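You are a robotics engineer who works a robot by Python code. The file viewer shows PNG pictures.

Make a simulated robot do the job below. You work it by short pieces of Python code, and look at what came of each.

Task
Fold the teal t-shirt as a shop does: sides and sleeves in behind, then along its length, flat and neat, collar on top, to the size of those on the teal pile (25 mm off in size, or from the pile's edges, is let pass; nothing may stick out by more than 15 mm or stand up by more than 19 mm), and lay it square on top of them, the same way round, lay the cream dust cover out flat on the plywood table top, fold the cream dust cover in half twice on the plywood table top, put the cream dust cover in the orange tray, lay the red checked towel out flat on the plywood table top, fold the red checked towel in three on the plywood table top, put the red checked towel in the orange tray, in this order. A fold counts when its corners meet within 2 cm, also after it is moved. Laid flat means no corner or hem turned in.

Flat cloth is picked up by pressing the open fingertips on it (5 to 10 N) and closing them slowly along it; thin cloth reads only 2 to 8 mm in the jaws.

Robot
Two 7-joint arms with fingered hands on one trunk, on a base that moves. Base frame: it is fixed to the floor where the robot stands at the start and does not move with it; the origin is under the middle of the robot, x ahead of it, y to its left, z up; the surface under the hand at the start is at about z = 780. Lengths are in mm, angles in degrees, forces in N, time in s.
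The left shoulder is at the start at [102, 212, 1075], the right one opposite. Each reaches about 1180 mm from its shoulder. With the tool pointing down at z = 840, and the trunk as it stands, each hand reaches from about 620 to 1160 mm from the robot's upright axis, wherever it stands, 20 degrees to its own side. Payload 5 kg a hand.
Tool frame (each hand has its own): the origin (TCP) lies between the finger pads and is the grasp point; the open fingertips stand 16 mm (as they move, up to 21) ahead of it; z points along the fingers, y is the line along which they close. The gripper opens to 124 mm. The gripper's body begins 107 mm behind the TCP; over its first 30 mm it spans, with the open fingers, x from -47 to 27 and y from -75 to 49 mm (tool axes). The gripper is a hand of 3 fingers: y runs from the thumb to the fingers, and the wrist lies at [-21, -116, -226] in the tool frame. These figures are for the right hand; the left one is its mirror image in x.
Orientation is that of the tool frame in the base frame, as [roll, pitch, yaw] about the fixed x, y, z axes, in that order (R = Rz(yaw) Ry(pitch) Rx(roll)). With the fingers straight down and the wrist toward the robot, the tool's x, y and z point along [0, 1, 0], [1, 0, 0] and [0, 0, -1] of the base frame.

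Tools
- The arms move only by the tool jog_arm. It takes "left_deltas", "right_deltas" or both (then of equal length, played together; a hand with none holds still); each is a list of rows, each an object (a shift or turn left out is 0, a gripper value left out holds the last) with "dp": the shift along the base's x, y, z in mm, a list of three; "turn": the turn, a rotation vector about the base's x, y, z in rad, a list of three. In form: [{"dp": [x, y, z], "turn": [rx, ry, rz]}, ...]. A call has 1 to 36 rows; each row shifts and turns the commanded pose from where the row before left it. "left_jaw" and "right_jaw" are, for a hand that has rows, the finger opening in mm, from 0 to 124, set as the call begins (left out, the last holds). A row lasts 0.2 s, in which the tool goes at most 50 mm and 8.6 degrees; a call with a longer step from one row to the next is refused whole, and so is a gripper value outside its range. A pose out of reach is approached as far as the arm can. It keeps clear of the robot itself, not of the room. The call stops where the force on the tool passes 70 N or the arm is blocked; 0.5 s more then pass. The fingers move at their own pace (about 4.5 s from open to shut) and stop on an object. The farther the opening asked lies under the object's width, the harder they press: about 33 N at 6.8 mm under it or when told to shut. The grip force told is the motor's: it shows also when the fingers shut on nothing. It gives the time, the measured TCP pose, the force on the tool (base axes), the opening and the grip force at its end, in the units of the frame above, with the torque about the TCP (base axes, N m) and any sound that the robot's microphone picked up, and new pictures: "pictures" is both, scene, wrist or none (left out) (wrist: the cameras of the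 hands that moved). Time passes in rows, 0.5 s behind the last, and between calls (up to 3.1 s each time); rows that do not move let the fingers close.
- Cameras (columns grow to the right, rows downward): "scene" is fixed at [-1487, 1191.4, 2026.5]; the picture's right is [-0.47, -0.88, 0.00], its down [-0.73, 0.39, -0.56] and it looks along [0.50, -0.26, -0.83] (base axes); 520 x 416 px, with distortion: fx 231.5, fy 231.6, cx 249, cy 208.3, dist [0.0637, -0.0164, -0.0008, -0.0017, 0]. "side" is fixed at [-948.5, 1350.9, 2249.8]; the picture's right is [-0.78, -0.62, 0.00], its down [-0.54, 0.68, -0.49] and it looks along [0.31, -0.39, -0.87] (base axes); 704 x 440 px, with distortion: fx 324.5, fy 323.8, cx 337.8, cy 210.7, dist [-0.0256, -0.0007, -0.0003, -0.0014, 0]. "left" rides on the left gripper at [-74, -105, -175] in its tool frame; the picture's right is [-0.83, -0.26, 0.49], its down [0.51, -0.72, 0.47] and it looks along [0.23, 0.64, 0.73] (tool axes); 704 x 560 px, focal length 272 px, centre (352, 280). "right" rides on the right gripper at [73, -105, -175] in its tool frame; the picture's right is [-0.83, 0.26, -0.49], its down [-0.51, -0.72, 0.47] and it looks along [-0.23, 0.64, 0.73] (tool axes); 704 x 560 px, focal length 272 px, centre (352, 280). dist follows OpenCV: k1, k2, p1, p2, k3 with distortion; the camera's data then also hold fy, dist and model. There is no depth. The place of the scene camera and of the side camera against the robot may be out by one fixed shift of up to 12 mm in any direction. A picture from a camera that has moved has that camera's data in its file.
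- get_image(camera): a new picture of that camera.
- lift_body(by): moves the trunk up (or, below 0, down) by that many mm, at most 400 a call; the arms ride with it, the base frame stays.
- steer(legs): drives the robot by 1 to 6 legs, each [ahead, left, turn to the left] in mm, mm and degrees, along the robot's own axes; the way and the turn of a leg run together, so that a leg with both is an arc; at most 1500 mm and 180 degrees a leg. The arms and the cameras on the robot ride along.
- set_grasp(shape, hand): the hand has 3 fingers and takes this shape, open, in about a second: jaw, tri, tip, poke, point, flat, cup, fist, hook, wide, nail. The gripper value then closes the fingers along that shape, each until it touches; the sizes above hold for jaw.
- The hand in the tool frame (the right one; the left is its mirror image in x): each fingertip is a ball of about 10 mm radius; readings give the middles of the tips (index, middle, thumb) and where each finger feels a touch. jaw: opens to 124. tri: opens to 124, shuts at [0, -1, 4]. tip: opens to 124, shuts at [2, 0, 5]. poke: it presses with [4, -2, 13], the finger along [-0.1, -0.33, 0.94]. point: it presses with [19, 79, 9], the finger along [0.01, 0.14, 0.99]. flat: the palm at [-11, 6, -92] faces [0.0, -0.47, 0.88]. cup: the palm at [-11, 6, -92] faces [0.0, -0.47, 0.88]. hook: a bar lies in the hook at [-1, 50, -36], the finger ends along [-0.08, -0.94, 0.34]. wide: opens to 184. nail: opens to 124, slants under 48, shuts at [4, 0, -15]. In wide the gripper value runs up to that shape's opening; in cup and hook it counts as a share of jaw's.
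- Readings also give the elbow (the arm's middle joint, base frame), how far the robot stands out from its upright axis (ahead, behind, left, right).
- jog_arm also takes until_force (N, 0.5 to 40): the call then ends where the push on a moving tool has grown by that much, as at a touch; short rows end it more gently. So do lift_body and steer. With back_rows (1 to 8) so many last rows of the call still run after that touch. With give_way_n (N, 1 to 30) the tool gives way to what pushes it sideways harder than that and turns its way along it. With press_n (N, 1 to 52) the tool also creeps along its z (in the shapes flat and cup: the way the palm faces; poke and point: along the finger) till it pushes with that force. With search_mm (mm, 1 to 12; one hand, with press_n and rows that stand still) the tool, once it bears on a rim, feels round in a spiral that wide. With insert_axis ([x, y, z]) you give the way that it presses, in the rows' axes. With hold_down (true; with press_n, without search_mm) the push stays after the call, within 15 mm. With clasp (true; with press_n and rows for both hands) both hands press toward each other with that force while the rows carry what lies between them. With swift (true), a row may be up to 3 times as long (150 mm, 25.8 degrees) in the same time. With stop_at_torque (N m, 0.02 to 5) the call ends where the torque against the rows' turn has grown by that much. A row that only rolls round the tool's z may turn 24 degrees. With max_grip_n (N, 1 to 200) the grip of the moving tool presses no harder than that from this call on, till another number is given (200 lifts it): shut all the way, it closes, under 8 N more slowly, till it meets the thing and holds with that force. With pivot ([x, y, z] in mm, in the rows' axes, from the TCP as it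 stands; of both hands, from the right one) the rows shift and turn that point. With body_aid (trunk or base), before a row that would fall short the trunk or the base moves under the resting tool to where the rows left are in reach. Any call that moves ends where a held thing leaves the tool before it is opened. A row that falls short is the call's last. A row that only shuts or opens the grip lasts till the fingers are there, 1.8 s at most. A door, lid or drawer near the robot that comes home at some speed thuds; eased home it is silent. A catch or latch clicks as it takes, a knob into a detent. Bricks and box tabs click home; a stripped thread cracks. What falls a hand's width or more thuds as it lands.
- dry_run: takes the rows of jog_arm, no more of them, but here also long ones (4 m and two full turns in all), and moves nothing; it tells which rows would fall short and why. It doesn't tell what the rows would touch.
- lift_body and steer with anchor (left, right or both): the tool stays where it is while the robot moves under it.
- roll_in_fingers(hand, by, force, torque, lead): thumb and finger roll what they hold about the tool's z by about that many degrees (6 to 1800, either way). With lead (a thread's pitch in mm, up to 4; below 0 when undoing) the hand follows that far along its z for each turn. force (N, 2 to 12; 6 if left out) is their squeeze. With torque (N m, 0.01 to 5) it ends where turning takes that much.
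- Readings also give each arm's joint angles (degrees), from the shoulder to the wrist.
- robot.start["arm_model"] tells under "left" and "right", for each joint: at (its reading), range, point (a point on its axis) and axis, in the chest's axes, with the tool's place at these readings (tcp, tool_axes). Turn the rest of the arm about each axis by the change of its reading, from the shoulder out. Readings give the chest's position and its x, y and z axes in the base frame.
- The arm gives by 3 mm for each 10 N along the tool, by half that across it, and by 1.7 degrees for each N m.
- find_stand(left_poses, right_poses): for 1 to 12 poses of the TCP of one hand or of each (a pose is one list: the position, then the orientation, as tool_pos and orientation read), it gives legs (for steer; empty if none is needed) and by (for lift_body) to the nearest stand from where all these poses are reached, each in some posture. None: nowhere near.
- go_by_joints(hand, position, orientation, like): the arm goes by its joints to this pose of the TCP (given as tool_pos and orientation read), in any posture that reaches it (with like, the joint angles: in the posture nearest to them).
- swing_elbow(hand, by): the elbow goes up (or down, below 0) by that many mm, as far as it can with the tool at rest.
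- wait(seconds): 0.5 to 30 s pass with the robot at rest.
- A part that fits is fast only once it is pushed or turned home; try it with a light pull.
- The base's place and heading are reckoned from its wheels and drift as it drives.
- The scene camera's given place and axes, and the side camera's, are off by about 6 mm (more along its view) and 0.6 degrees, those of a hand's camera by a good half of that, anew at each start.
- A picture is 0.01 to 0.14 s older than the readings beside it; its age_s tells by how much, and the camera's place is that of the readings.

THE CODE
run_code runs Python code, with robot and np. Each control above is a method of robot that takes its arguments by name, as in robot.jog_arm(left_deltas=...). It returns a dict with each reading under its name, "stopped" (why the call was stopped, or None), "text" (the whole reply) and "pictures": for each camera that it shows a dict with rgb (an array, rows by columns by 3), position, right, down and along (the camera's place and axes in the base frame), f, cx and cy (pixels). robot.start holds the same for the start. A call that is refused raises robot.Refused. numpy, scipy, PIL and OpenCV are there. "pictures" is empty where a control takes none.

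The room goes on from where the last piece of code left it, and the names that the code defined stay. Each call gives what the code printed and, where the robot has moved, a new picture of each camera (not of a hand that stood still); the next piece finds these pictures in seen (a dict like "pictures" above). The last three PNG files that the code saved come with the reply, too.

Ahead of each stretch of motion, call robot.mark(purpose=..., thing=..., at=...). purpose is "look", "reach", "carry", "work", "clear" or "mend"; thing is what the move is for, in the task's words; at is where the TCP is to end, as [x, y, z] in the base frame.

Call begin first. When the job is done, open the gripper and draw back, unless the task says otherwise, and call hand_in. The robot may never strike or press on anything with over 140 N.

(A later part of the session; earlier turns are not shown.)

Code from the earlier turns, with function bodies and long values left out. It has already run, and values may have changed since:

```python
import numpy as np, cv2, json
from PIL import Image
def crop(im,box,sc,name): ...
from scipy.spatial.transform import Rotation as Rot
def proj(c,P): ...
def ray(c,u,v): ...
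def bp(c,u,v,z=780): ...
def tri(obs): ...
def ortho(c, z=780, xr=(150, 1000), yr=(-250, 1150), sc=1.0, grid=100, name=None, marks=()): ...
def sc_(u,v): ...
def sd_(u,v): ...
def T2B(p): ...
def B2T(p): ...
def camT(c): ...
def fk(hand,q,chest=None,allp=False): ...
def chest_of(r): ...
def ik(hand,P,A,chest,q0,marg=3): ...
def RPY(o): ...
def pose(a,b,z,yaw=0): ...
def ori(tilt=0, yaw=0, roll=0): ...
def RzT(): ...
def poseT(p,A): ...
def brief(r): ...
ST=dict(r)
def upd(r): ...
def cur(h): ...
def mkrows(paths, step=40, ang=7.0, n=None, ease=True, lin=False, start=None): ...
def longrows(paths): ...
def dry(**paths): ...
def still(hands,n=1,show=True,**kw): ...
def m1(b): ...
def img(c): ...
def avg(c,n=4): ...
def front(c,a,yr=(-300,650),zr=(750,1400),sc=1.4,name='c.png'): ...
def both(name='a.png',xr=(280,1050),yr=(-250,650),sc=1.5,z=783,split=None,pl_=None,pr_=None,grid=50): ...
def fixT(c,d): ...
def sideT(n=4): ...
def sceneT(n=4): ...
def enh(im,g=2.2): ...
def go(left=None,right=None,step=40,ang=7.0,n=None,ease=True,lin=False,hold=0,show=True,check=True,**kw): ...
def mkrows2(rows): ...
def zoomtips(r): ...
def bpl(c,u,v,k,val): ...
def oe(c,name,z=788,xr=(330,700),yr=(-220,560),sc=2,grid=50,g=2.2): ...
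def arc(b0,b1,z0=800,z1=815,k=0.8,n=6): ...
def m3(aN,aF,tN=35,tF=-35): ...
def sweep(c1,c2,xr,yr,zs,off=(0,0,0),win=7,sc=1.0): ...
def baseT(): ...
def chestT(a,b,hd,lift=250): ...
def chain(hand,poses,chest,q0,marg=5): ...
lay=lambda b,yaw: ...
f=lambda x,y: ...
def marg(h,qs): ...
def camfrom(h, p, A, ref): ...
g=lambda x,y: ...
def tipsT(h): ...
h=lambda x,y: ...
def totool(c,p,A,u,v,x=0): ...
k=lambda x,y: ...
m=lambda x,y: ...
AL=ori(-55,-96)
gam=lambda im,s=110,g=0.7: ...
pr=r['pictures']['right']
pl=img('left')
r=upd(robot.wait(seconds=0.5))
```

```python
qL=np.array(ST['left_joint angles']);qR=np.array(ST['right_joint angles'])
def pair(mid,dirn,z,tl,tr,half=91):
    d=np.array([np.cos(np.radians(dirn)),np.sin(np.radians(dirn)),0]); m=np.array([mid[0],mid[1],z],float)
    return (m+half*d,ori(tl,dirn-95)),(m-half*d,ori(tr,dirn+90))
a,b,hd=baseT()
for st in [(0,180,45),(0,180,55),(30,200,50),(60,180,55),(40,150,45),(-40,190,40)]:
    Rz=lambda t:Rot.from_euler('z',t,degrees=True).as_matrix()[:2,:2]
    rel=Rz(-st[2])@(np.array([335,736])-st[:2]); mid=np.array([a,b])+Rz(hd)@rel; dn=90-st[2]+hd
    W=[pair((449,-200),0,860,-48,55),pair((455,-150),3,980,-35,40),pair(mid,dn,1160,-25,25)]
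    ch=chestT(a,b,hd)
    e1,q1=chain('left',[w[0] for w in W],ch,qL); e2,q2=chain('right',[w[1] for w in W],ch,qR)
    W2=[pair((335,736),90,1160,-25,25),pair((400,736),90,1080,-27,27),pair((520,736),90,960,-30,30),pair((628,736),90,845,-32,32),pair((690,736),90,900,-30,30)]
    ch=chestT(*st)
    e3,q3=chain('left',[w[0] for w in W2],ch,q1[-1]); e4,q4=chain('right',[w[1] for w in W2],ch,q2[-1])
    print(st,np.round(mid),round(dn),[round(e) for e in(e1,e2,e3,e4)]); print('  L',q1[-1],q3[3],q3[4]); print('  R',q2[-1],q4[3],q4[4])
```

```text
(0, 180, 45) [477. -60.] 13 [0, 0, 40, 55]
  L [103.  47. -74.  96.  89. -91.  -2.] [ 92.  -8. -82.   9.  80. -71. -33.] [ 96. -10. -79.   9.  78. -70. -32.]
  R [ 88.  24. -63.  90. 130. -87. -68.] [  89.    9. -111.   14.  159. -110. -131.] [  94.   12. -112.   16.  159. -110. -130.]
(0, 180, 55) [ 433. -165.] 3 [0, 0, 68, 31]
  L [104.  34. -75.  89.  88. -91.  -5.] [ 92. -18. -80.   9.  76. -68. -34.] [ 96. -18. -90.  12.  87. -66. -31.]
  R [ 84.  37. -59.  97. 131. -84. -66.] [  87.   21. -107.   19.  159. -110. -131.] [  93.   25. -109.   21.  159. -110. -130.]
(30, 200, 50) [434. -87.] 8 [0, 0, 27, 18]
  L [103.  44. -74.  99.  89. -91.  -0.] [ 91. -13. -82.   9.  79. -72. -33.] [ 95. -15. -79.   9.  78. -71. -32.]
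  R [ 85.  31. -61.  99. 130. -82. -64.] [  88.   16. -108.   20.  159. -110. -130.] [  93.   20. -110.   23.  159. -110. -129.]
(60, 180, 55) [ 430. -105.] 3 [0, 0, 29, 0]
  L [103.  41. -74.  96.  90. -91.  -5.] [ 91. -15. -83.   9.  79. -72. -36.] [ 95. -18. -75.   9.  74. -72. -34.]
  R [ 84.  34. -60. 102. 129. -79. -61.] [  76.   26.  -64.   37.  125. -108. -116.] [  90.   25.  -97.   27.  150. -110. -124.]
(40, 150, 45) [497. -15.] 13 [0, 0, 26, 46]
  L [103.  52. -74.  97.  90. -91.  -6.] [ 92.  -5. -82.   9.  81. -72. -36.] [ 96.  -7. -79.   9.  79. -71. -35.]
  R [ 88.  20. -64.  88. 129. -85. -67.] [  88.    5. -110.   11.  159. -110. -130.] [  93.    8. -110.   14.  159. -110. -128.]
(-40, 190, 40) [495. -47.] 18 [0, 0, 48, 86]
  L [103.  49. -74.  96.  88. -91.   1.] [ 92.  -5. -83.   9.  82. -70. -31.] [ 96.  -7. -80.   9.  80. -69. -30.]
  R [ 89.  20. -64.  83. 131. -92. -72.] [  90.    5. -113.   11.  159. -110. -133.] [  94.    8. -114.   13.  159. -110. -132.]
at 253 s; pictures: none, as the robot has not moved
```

```python
q1e=q1[-1]; q2e=q2[-1]
res=[]
for lift in(150,80,0):
  for st in [(0,180,45),(30,200,45),(60,190,50),(60,190,40),(90,190,55),(90,190,45)]:
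    W2=[pair((335,736),90,1160,-25,25),pair((400,736),90,1080,-27,27),pair((520,736),90,960,-30,30),pair((628,736),90,845,-32,32),pair((690,736),90,900,-30,30)]
    ch=chestT(*st,lift)
    e3,q3=chain('left',[w[0] for w in W2],ch,q1e); e4,q4=chain('right',[w[1] for w in W2],ch,q2e)
    print(lift,st,round(e3),round(e4),'L',q3[0],q3[3],'R',q4[0],q4[3])
```

```text
150 (0, 180, 45) 12 28 L [ 116.   46.  -68.   96.   93. -100.    1.] [104.   4. -81.  35.  78. -81. -19.] R [100.  23. -58.  93. 134. -88. -59.] [ 103.   16. -106.   29.  159. -110. -122.]
150 (30, 200, 45) 0 5 L [ 115.   50.  -67.  102.   95. -100.    3.] [103.  11. -81.  50.  78. -82. -11.] R [ 99.  24. -58.  99. 133. -85. -56.] [  91.   22.  -70.   44.  131. -110. -108.]
150 (60, 190, 50) 0 0 L [ 116.   47.  -68.  101.   95. -100.    1.] [103.   8. -82.  51.  78. -82. -13.] R [ 98.  28. -57. 103. 132. -81. -53.] [  85.   29.  -60.   56.  128. -107. -101.]
150 (60, 190, 40) 0 3 L [ 114.   60.  -66.  107.   96. -101.    3.] [101.  23. -80.  62.  77. -83.  -7.] R [101.  16. -60.  96. 132. -84. -56.] [  91.   14.  -68.   43.  127. -110. -106.]
150 (90, 190, 55) 0 0 L [ 116.   43.  -68.  101.   95. -100.   -1.] [103.   5. -83.  52.  78. -82. -13.] R [ 97.  33. -56. 108. 131. -77. -49.] [  80.   37.  -57.   66.  129. -101.  -98.]
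150 (90, 190, 45) 0 0 L [ 115.   57.  -66.  107.   97. -101.    2.] [101.  20. -81.  64.  77. -83.  -7.] R [100.  21. -59. 102. 131. -80. -52.] [  86.   23.  -63.   56.  127. -105. -100.]
80 (0, 180, 45) 0 17 L [ 125.   45.  -65.   95.   96. -106.    2.] [113.   8. -79.  46.  79. -86. -13.] R [110.  22. -55.  93. 136. -89. -53.] [ 105.   24.  -81.   44.  142. -110. -107.]
80 (30, 200, 45) 0 0 L [ 125.   48.  -64.  101.   98. -107.    5.] [111.  14. -79.  58.  79. -87.  -7.] R [109.  23. -55.  99. 136. -86. -50.] [  96.   26.  -61.   56.  130. -110.  -97.]
80 (60, 190, 50) 0 0 L [ 125.   45.  -64.  100.   98. -106.    3.] [112.  11. -80.  58.  79. -87.  -8.] R [108.  27. -54. 103. 135. -82. -47.] [  91.   33.  -56.   65.  130. -106.  -92.]
80 (60, 190, 40) 0 0 L [ 124.   58.  -61.  105.  100. -108.    5.] [109.  26. -77.  69.  78. -89.  -4.] R [110.  15. -57.  96. 135. -84. -50.] [  96.   19.  -61.   55.  128. -109.  -95.]
80 (90, 190, 55) 0 0 L [ 125.   42.  -64.  100.   99. -106.    1.] [112.   8. -81.  60.  79. -87.  -9.] R [107.  31. -52. 108. 134. -78. -43.] [  86.   41.  -53.   75.  132. -101.  -89.]
80 (90, 190, 45) 0 0 L [ 124.   55.  -62.  105.  100. -107.    3.] [110.  22. -78.  70.  78. -89.  -4.] R [110.  19. -56. 102. 134. -81. -46.] [  92.   27.  -59.   66.  129. -104.  -91.]
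0 (0, 180, 45) 0 12 L [ 140.   44.  -67.   91.  102. -110.    3.] [124.  11. -81.  53.  84. -90.  -9.] R [121.  20. -51.  92. 140. -90. -47.] [ 111.   28.  -70.   55.  140. -110.  -95.]
0 (30, 200, 45) 0 0 L [ 141.   47.  -66.   97.  104. -110.    6.] [124.  16. -82.  64.  85. -91.  -3.] R [121.  21. -51.  97. 139. -87. -44.] [ 103.   29.  -56.   65.  133. -110.  -87.]
0 (60, 190, 50) 0 0 L [ 140.   44.  -65.   96.  104. -110.    4.] [124.  13. -81.  64.  84. -91.  -5.] R [120.  25. -50. 101. 138. -83. -41.] [  98.   36.  -52.   73.  133. -106.  -83.]
0 (60, 190, 40) 0 0 L [ 144.   57.  -69.  101.  107. -110.    5.] [125.  28. -84.  74.  87. -90.  -0.] R [122.  13. -53.  95. 138. -85. -45.] [ 104.   21.  -57.   64.  131. -109.  -86.]
0 (90, 190, 55) 0 0 L [ 139.   40.  -64.   96.  105. -110.    2.] [124.   9. -81.  65.  84. -91.  -5.] R [120.  29. -49. 106. 137. -80. -37.] [  94.   43.  -49.   82.  135. -101.  -81.]
0 (90, 190, 45) 0 0 L [ 142.   54.  -67.  101.  107. -110.    4.] [124.  25. -83.  75.  86. -90.  -0.] R [122.  17. -52. 100. 137. -81. -41.] [ 100.   29.  -54.   74.  132. -104.  -82.]
at 253 s; pictures: none, as the robot has not moved
```

```python
robot.mark(purpose='carry',thing='teal t-shirt',at=[float(x) for x in T2B([628,826,845])])
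W=[pair((449,-213),0,830,-53,60,half=89),pair((449,-190),0,900,-45,50,half=91)]
r=go(left=[w[0] for w in W],right=[w[1] for w in W],step=20,ang=5,pictures='wrist')
pr=r['pictures']['right']; pl=r['pictures']['left']
Image.fromarray(np.hstack([gam(pl['rgb'],140),gam(pr['rgb'],140)])).save('a.png')
print(ST['left_fingertips'],ST['right_fingertips'])
```

```text
stopped: None | t 255.1
left T [ 540.4 -189.9  898.9] ori [-135.4, 0.0, 1.3] F [-0.6, -0.1, -0.2] open 4.5 grip 33.1 q [93.5, 17.7, -90.1, 65.6, 77.8, -88.1, -14.4] elb [ 448.  156. 1218.]
right T [ 358.4 -190.1  899.5] ori [130.3, 0.1, -173.7] F [3.4, 1.1, 1.2] open 0.0 grip 32.9 q [63.8, 30.0, -60.4, 69.4, 141.0, -88.7, -99.0] elb [ -54. -414. 1046.]
[[-11.4, 17.8, 5.5], [14.7, 22.4, 2.7], [1.4, -4.2, 2.7]] [[8.4, 5.4, 4.8], [-17.7, 3.3, 4.6], [0.2, -15.0, 4.1]]
at 255 s; pictures: scene, right, left, side, a.png
```

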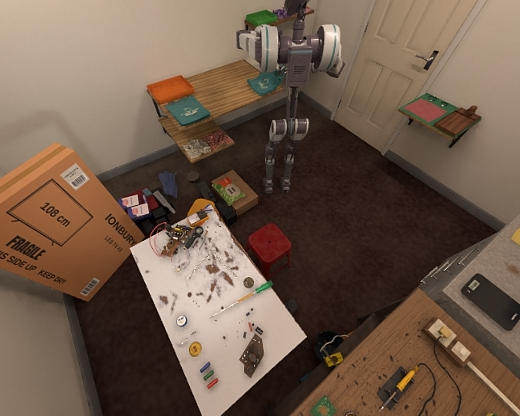

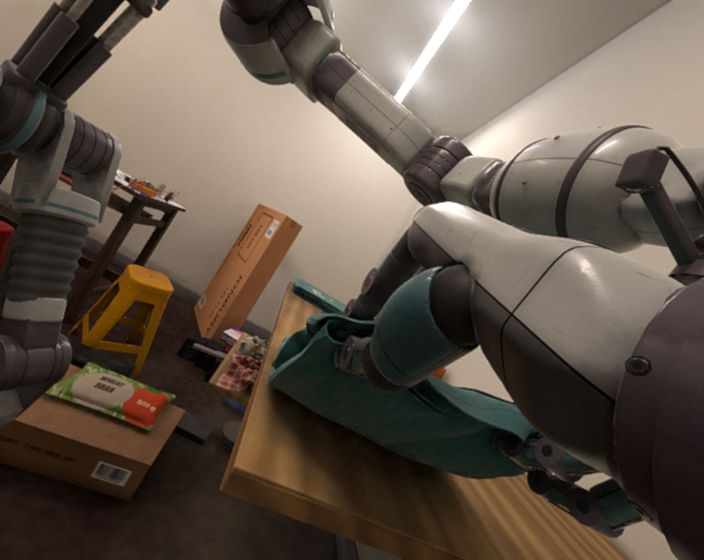

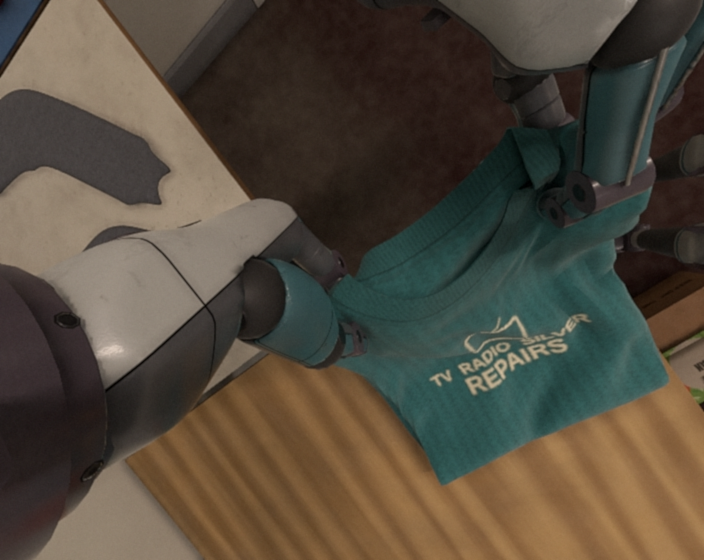

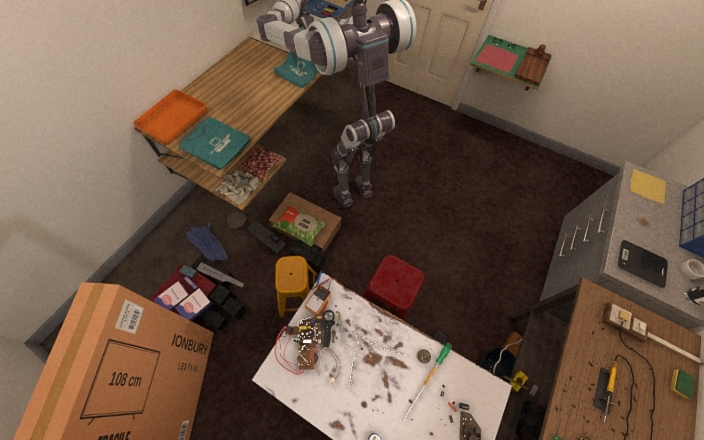

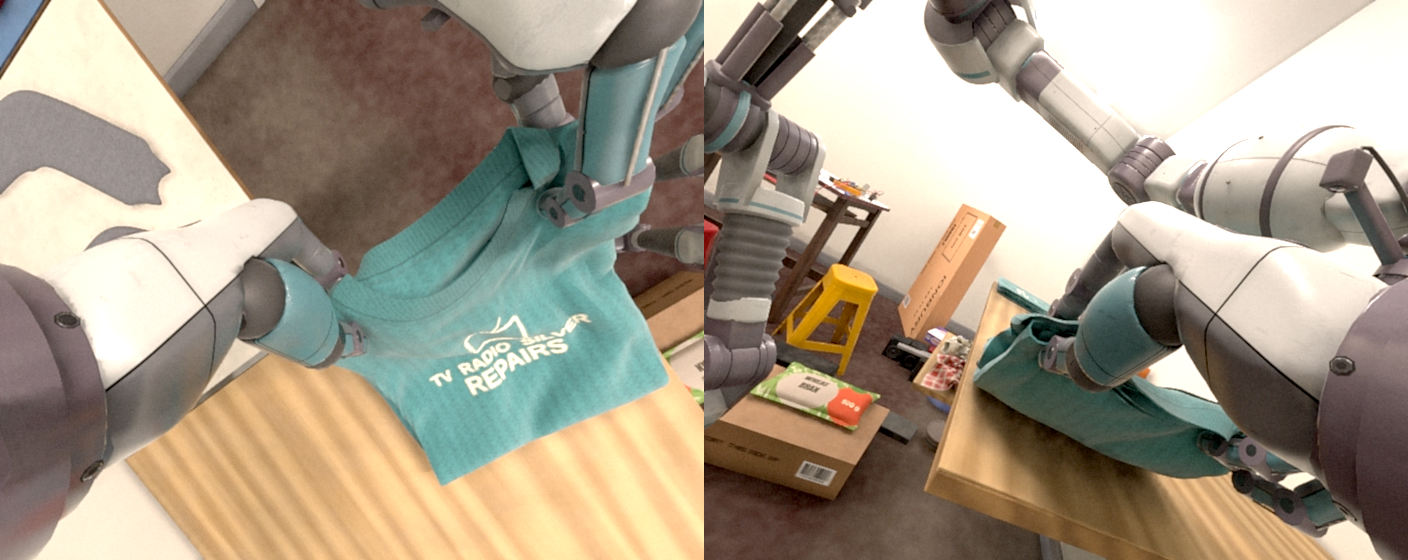

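```python
W=[pair((446,-130),2,1010,-33,38),pair((440,-65),6,1130,-22,25),pair((438,-52),8.2,1235,-15,18)]
r=go(left=[w[0] for w in W],right=[w[1] for w in W],step=28,ang=5,pictures='both')
pr=r['pictures']['right']; pl=r['pictures']['left']
Image.fromarray(np.hstack([gam(pl['rgb'],140),gam(pr['rgb'],140)])).save('a.png')
s=avg('scene',4); crop(s['rgb'],(210,10,330,130),8,'b.png')
```

```text
stopped: None | t 258.9
left T [ 526.8  -38.9 1234.9] ori [-164.9, 0.0, 9.5] F [-4.9, -2.0, -1.5] open 3.3 grip 32.9 q [106.3, 51.0, -69.7, 102.8, 94.9, -87.4, -2.7] elb [ 466.  425. 1335.]
right T [ 349.5  -64.6 1235.3] ori [162.2, 0.2, -165.6] F [5.7, 2.6, 0.7] open 0.0 grip 32.5 q [96.2, 28.6, -64.8, 100.4, 129.9, -80.7, -56.1] elb [  43. -459. 1260.]
at 261 s; pictures: scene, right, left, side, a.png, b.png
```

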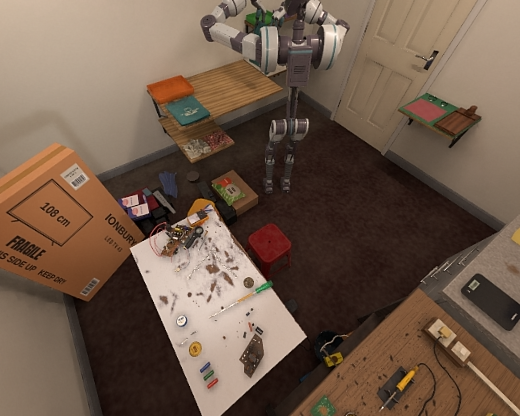

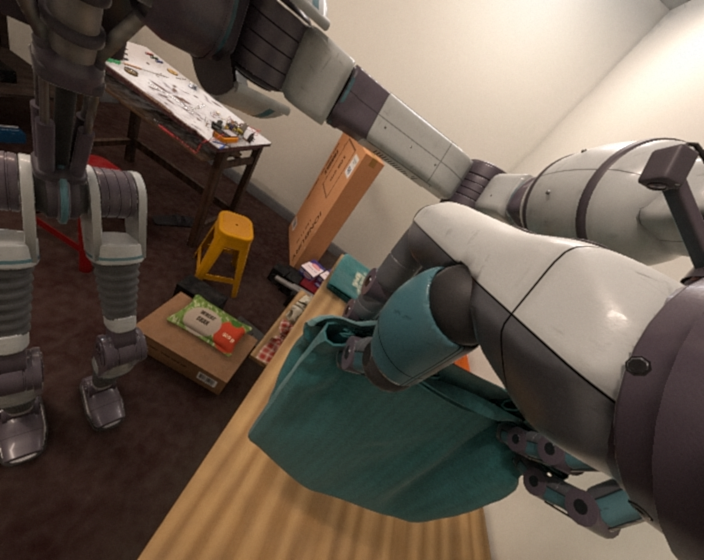

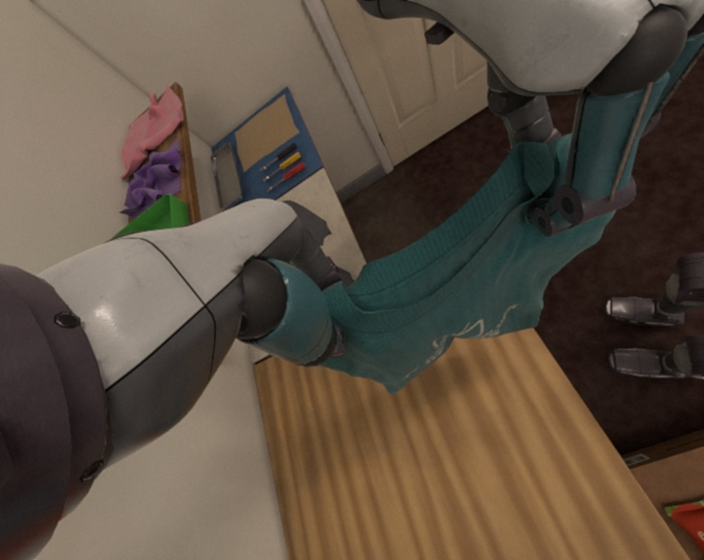

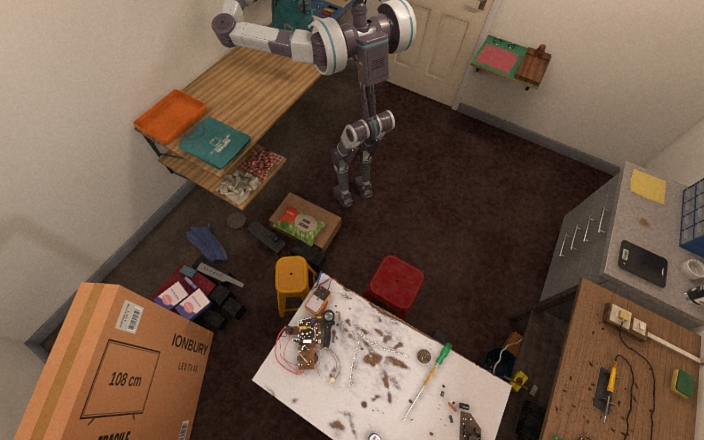

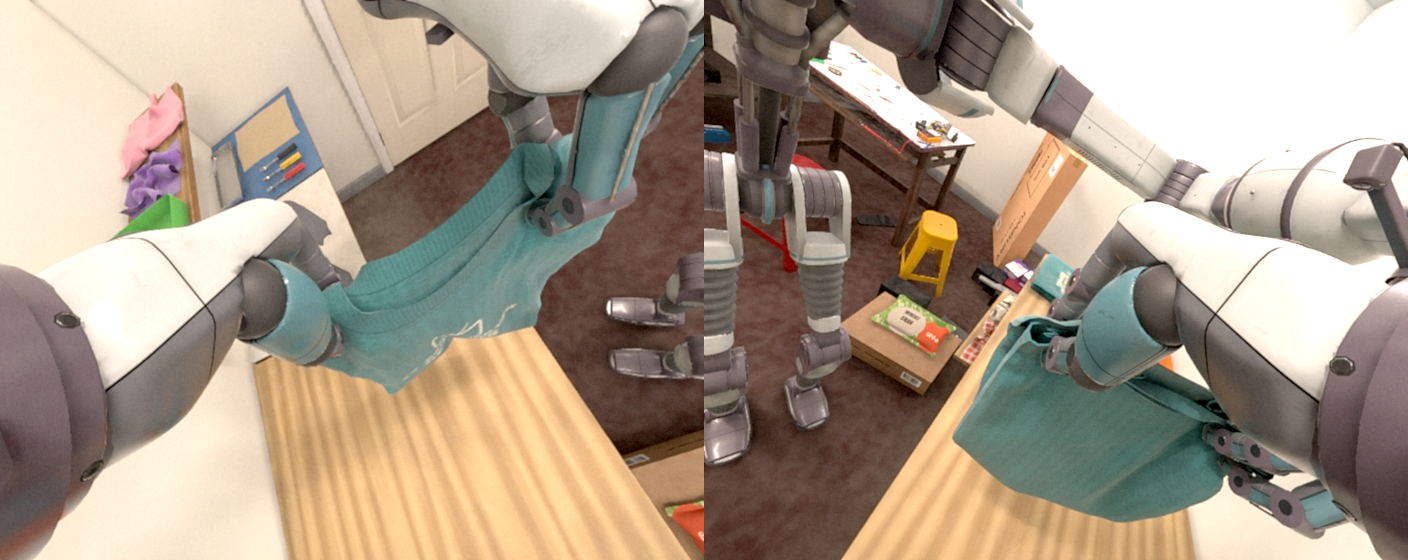

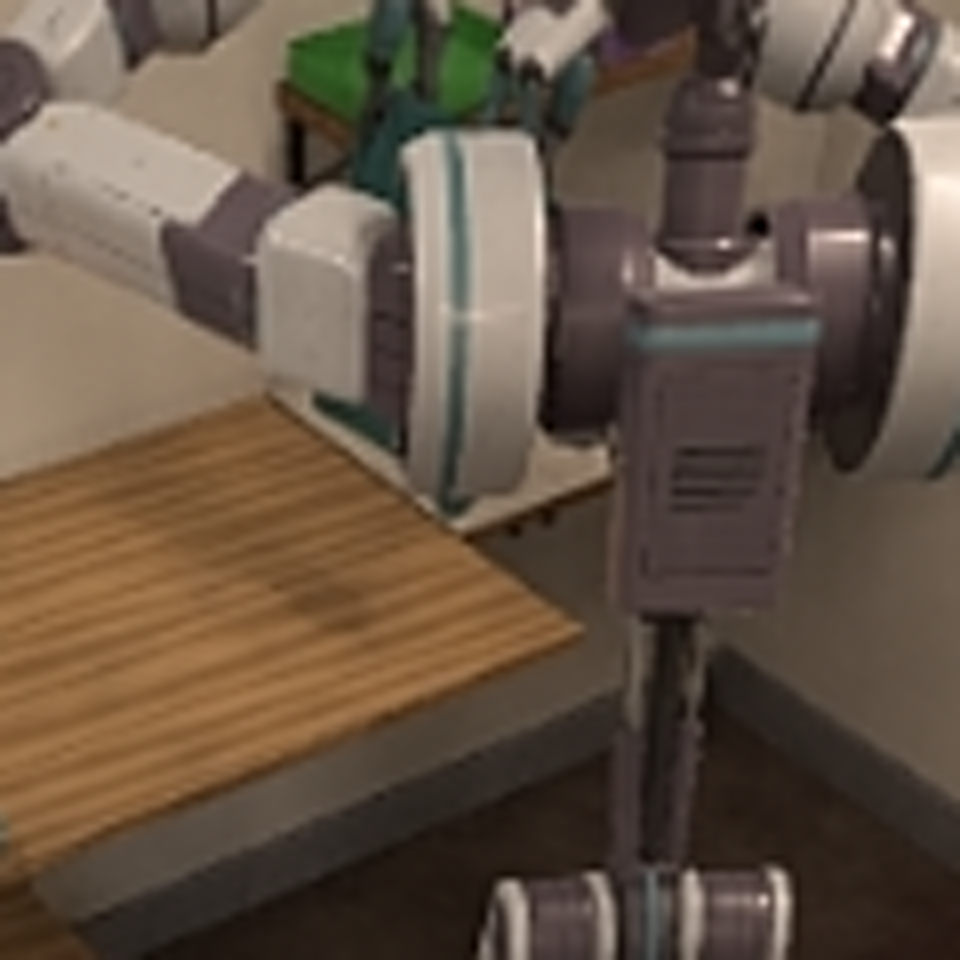

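```python
def arc(cur_pose,tgt):
    a,b,h=cur_pose; ph=tgt[2]-h; D=np.array([tgt[0]-a,tgt[1]-b])
    s=np.sinc(np.radians(ph)/2/np.pi)
    v=Rot.from_euler('z',-(h+ph/2),degrees=True).as_matrix()[:2,:2]@D/s
    return [float(v[0]),float(v[1]),float(ph)]
leg=arc((-140.5,139,-30.7),(60,188,50)); print(leg)
r=upd(robot.steer(legs=[leg])); brief(r); print(baseT())
pl=avg('left',3); pr=avg('right',3)
Image.fromarray(np.hstack([gam(pl['rgb'],170),gam(pr['rgb'],170)])).save('a.png')
oe(camT(pl),'b.png',z=820,xr=(200,1050),yr=(400,1050),sc=1.3,grid=50,g=1.6)
s=sideT(4); oe(s,'c.png',z=820,xr=(200,1050),yr=(400,1050),sc=1.3,grid=50,g=1.3)
```

```text
[223.9332701010476, 15.986023103172032, 80.7]
stopped: None | t 268.9
left T [ 312.8  827.2 1235.3] ori [-164.8, 0.0, 92.2] F [1.6, -4.7, -1.0] open 3.3 grip 33.2 q [106.2, 51.0, -69.6, 102.9, 95.0, -87.4, -2.7] elb [-156.  826. 1335.]
right T [ 316.5  648.3 1235.7] ori [162.2, 0.2, -82.8] F [-1.8, 6.0, 1.1] open 0.0 grip 33.1 q [96.2, 28.6, -64.8, 100.4, 130.0, -80.7, -56.0] elb [ 668.  296. 1260.]
(np.float64(52.6440258196281), np.float64(187.0527640680627), 51.300000000000004)
at 271 s; pictures: scene, right, left, side, a.png, b.png, c.png
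```

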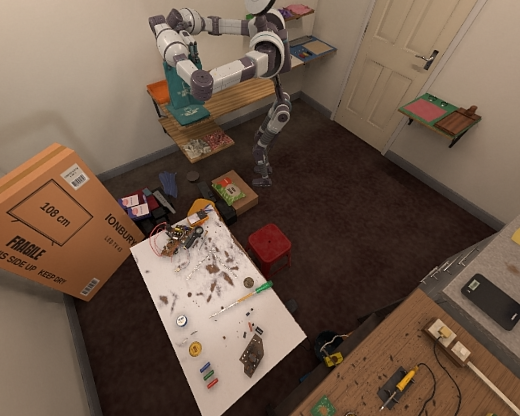

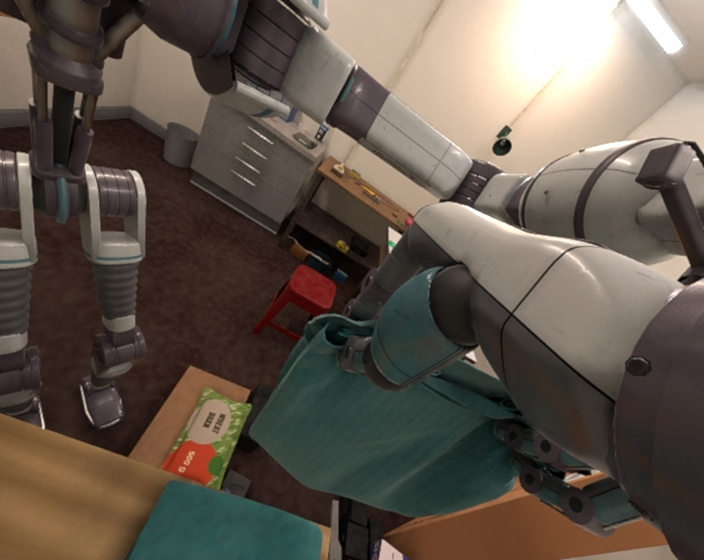

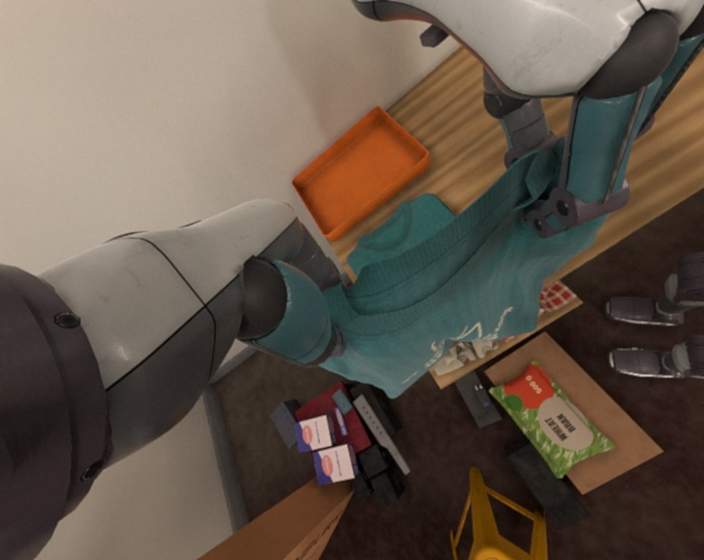

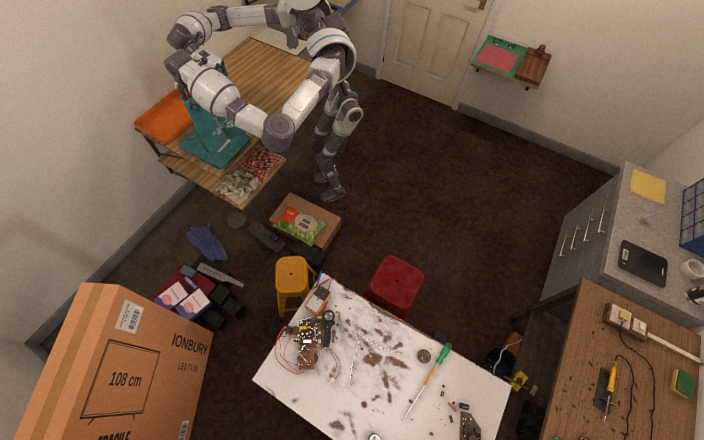

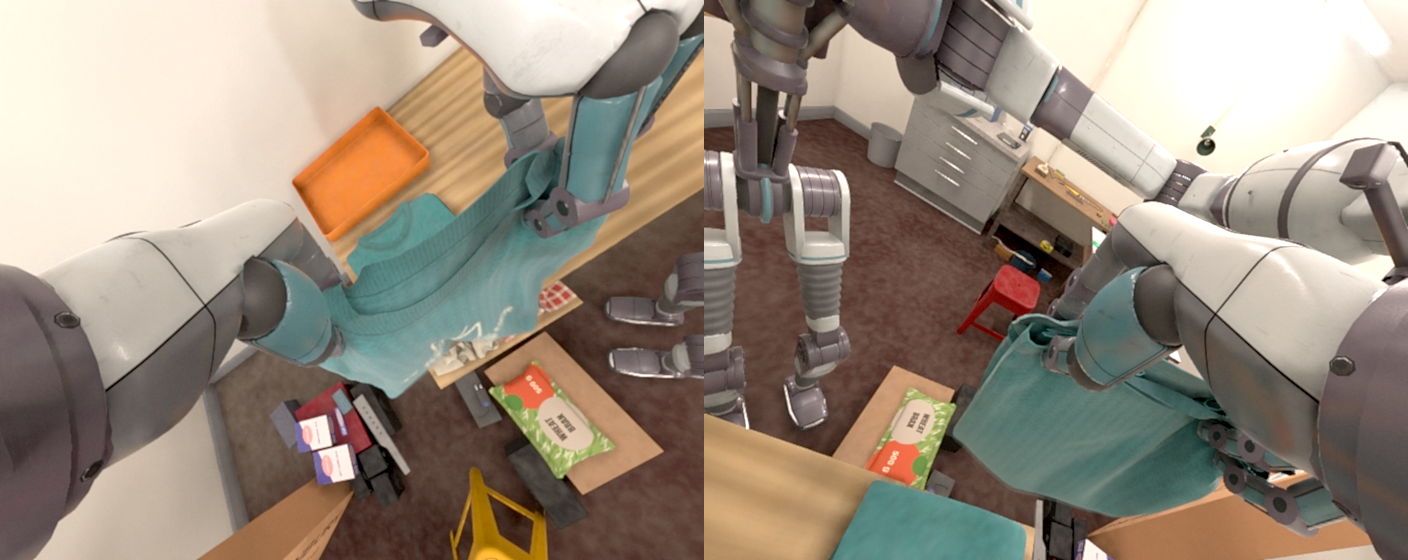

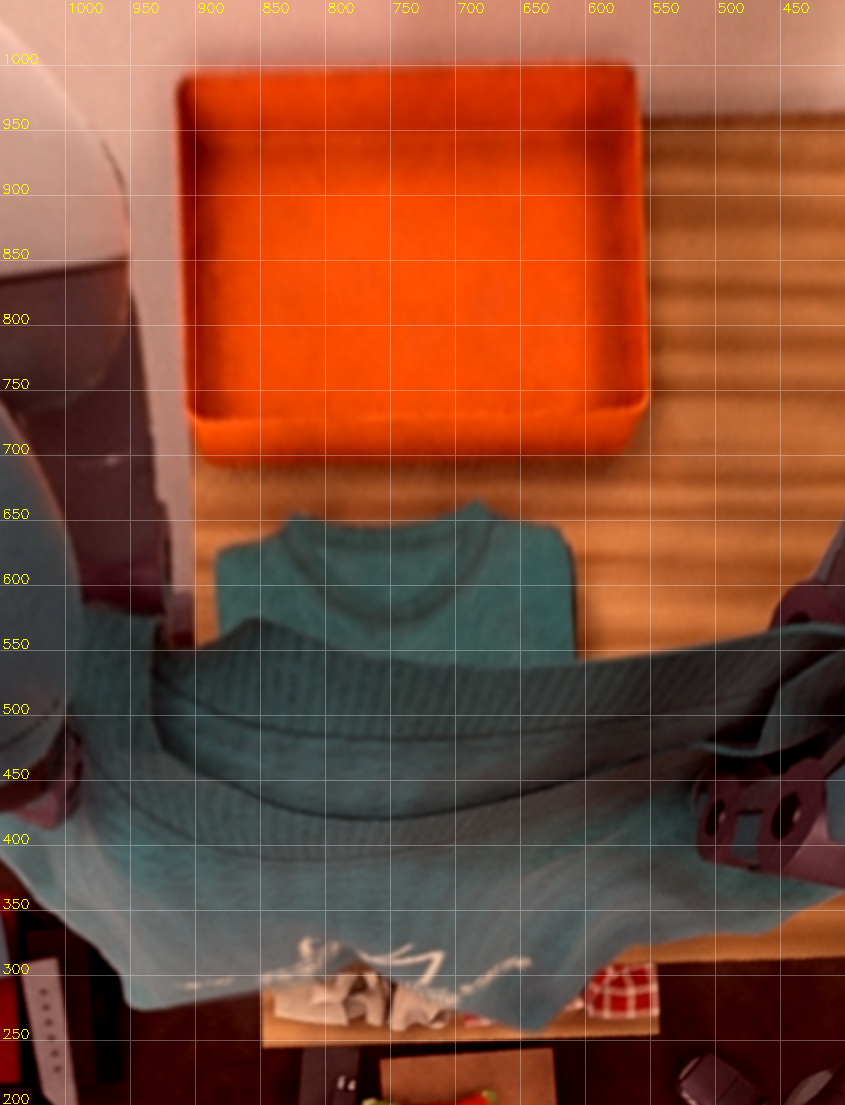

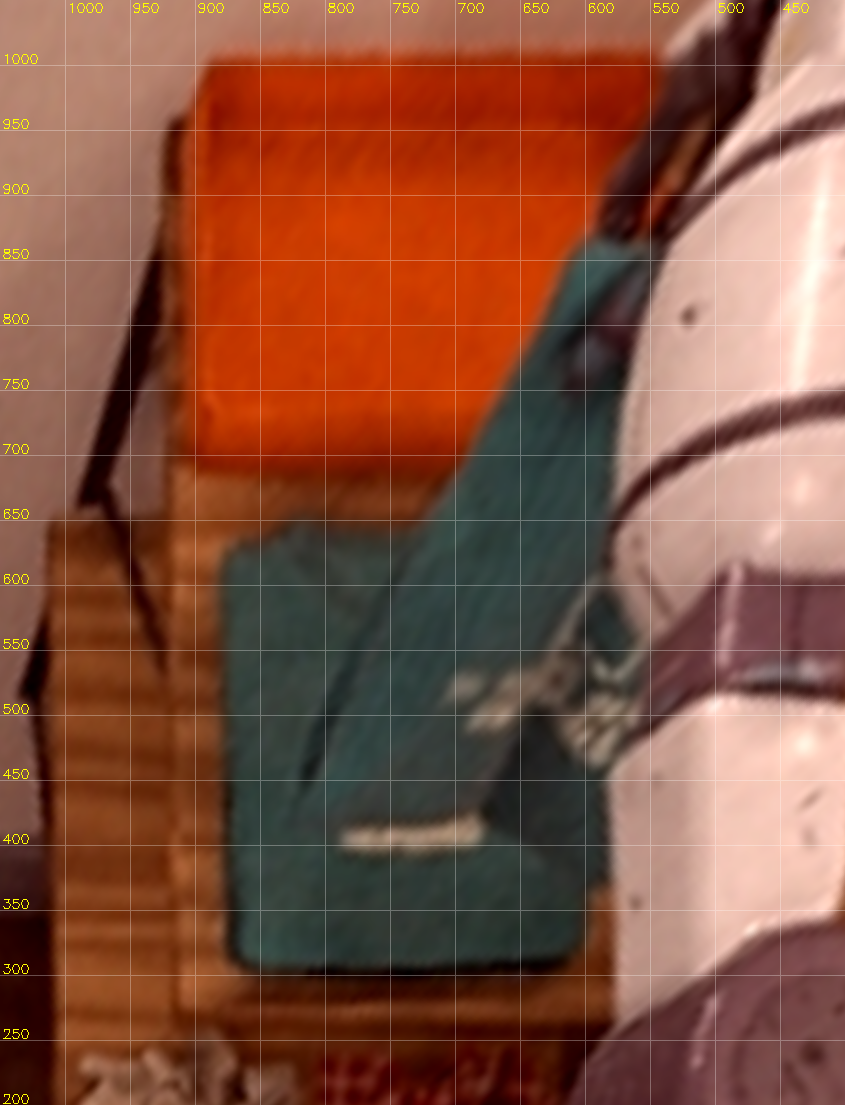

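```python
oe(camT(pr),'a.png',z=818,xr=(200,500),yr=(450,1000),sc=2,grid=50,g=1.6)
print('table front R',bpl(pr,0,417,2,780),bpl(pr,160,470,2,780),bpl(pr,330,528,2,780))
print('table front L',bpl(pl,703,190,2,780),bpl(pl,545,289,2,780))
print('left bottom',tri([(camT(pr),412,517),(camT(pl),394,398)]))
print('right bottom',tri([(camT(pr),250,436),(camT(pl),535,326)]))
s=sideT(6); crop(gam(s['rgb'],160),(150,70,270,190),8,'b.png')
sc_=sceneT(6); crop(gam(sc_['rgb'],160),(140,40,240,140),9,'c.png')
```

```text
table front R [309. 356. 780.] [303. 579. 780.] [295. 900. 780.]
table front L [318. 249. 780.] [310. 562. 780.]
left bottom (array([286.97033838, 914.21529064, 971.51315503]), [array([-10.7, -18.5]), array([-14.6,  -7. ])])
right bottom (array([262.7913949 , 658.97117173, 921.38950349]), [array([-1.8, -5.2]), array([-6. , -0.7])])
at 271 s; pictures: a.png, b.png, c.png
```

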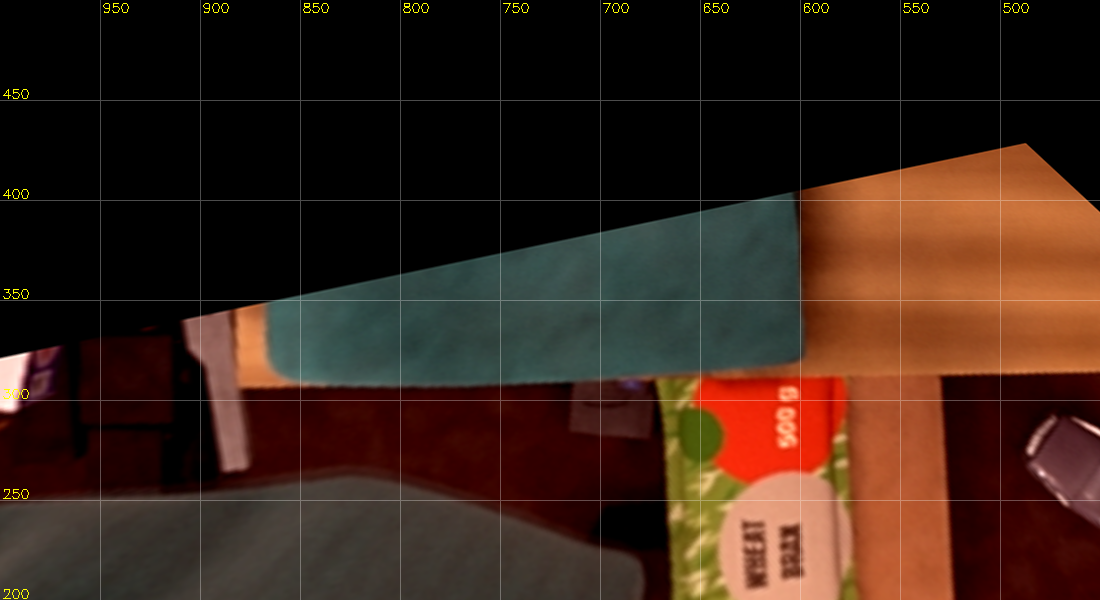

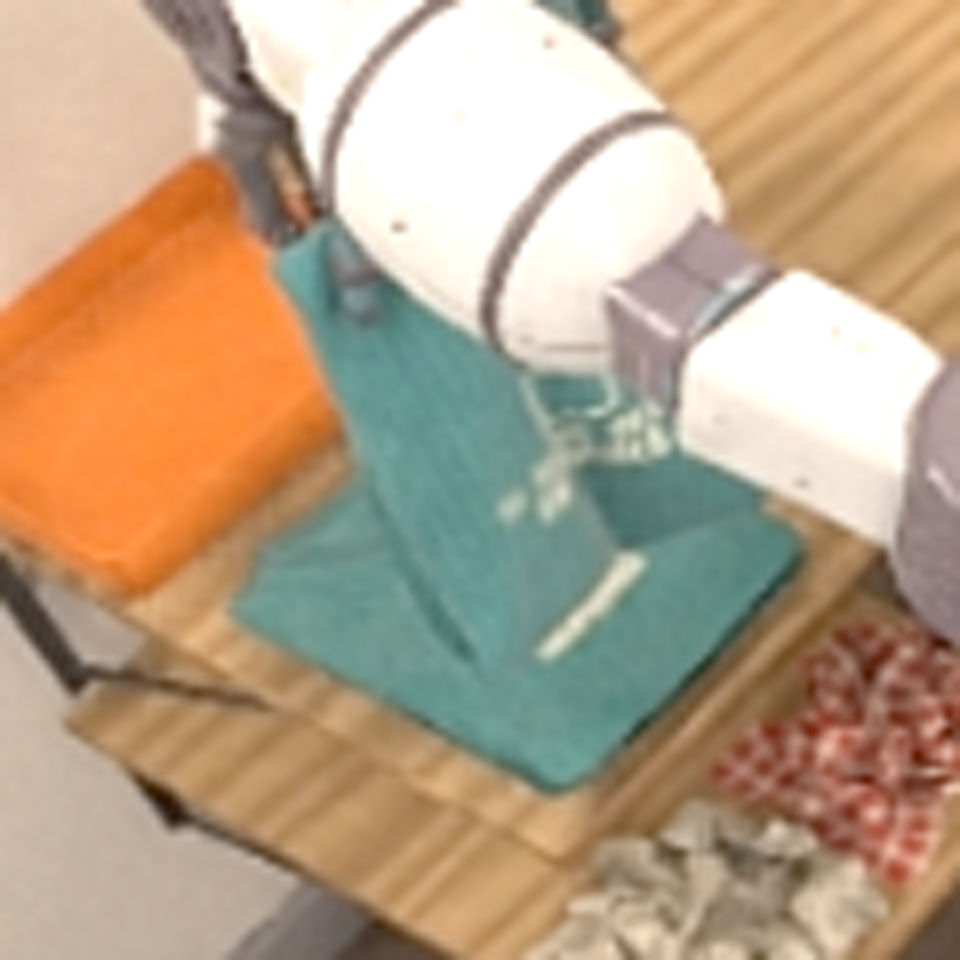

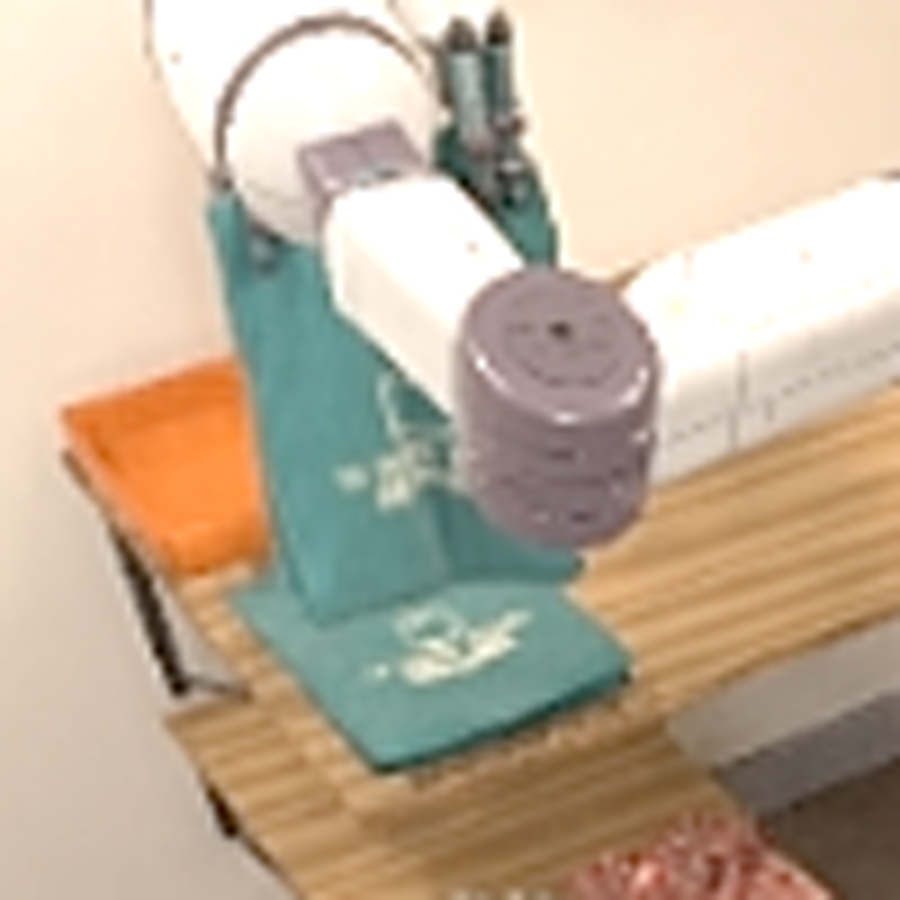

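```python
S=lambda x,y:(150+x/8,70+y/8); C=lambda x,y:(140+x/9,40+y/9)
for n,us,uc in[('R bottom',(765,497),(583,572)),('L bottom',(505,700),(320,627)),('mid',(620,548),(450,582)),('pile near L',(555,790),(375,765)),('pile near R',(805,545),(632,668)),('pile far L',(232,605),(228,600))]:
    print(n,*tri([(s,*S(*us)),(sc_,*C(*uc))]))
    z=921 if 'pile' not in n else 818
    print('   ',np.round(bp(s,*S(*us),z)),np.round(bp(sc_,*C(*uc),z)))
print('R cam',[bpl(pr,*u,2,921) for u in[(250,436),(300,482),(412,517)]])
print('L cam',[bpl(pl,*u,2,921) for u in[(394,398),(455,338),(535,326)]])
```

```text
R bottom [255.00519641 666.03033572 953.01667318] [array([0., 0.]), array([-0.,  0.])]
    [281. 647. 921.] [304. 646. 921.]
L bottom [252.4135434  903.83053543 987.65193888] [array([-0.2,  0.4]), array([ 0.2, -0.2])]
    [309. 873. 921.] [355. 878. 921.]
mid [295.851859   765.60544505 962.16282033] [array([-0.7,  1.4]), array([ 0.7, -0.7])]
    [334. 735. 921.] [355. 753. 921.]
pile near L [324.17359674 868.85553512 801.04086812] [array([-0.5,  0.8]), array([ 0.5, -0.4])]
    [312. 870. 818.] [298. 881. 818.]
pile near R [322.14504814 601.66418979 801.95510807] [array([-0.3,  0.5]), array([ 0.3, -0.3])]
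    [311. 607. 818.] [298. 616. 818.]
pile far L [640.38095965 872.98527524 798.85462369] [array([-0.8,  1.3]), array([ 0.7, -0.6])]
    [625. 871. 818.] [603. 890. 818.]
R cam [array([268., 665., 921.]), array([299., 762., 921.]), array([284., 979., 921.])]
L cam [array([269., 913., 921.]), array([303., 765., 921.]), array([258., 653., 921.])]
at 271 s; pictures: none, as the robot has not moved
```

```python
s=sideT(16); sc_=sceneT(16)
def st(im,lo,hi): return (np.clip((im.astype(float)-lo)/(hi-lo),0,1)*255).astype(np.uint8)
def frontc(c,a,yr,zr,sc,name,lo=15,hi=110):
    W=int((yr[1]-yr[0])*sc);H=int((zr[1]-zr[0])*sc)
    Y,Z=np.meshgrid(yr[1]-(np.arange(W)+.5)/sc, zr[1]-(np.arange(H)+.5)/sc)
    uv=proj(c,np.stack([np.full_like(Y,a),Y,Z],-1)).astype(np.float32)
    im=cv2.remap(st(c['rgb'],lo,hi),uv[...,0],uv[...,1],cv2.INTER_CUBIC)
    for z in range(int(np.ceil(zr[0]/50)*50),zr[1],50):
        q=int((zr[1]-z)*sc); cv2.line(im,(0,q),(12,q),(255,255,0),1); cv2.putText(im,str(z),(14,q+4),0,0.45,(255,255,0),1)
    for y in range(int(np.ceil(yr[0]/50)*50),yr[1],50):
        q=int((yr[1]-y)*sc); cv2.line(im,(q,H-12),(q,H),(255,255,0),1); cv2.putText(im,str(y),(q-12,H-16),0,0.45,(255,255,0),1)
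    if name: Image.fromarray(im).save(name)
    return im
Image.fromarray(np.hstack([frontc(s,300,(560,960),(860,1300),1.8,None),frontc(sc_,300,(560,960),(860,1300),1.8,None)])).save('a.png')
frontc(camT(pr),305,(560,960),(860,1300),2,'b.png',15,90)
crop(st(pl['rgb'],15,100),(290,130,630,420),3,'c.png')
```

```text
at 271 s; pictures: a.png, b.png, c.png
```

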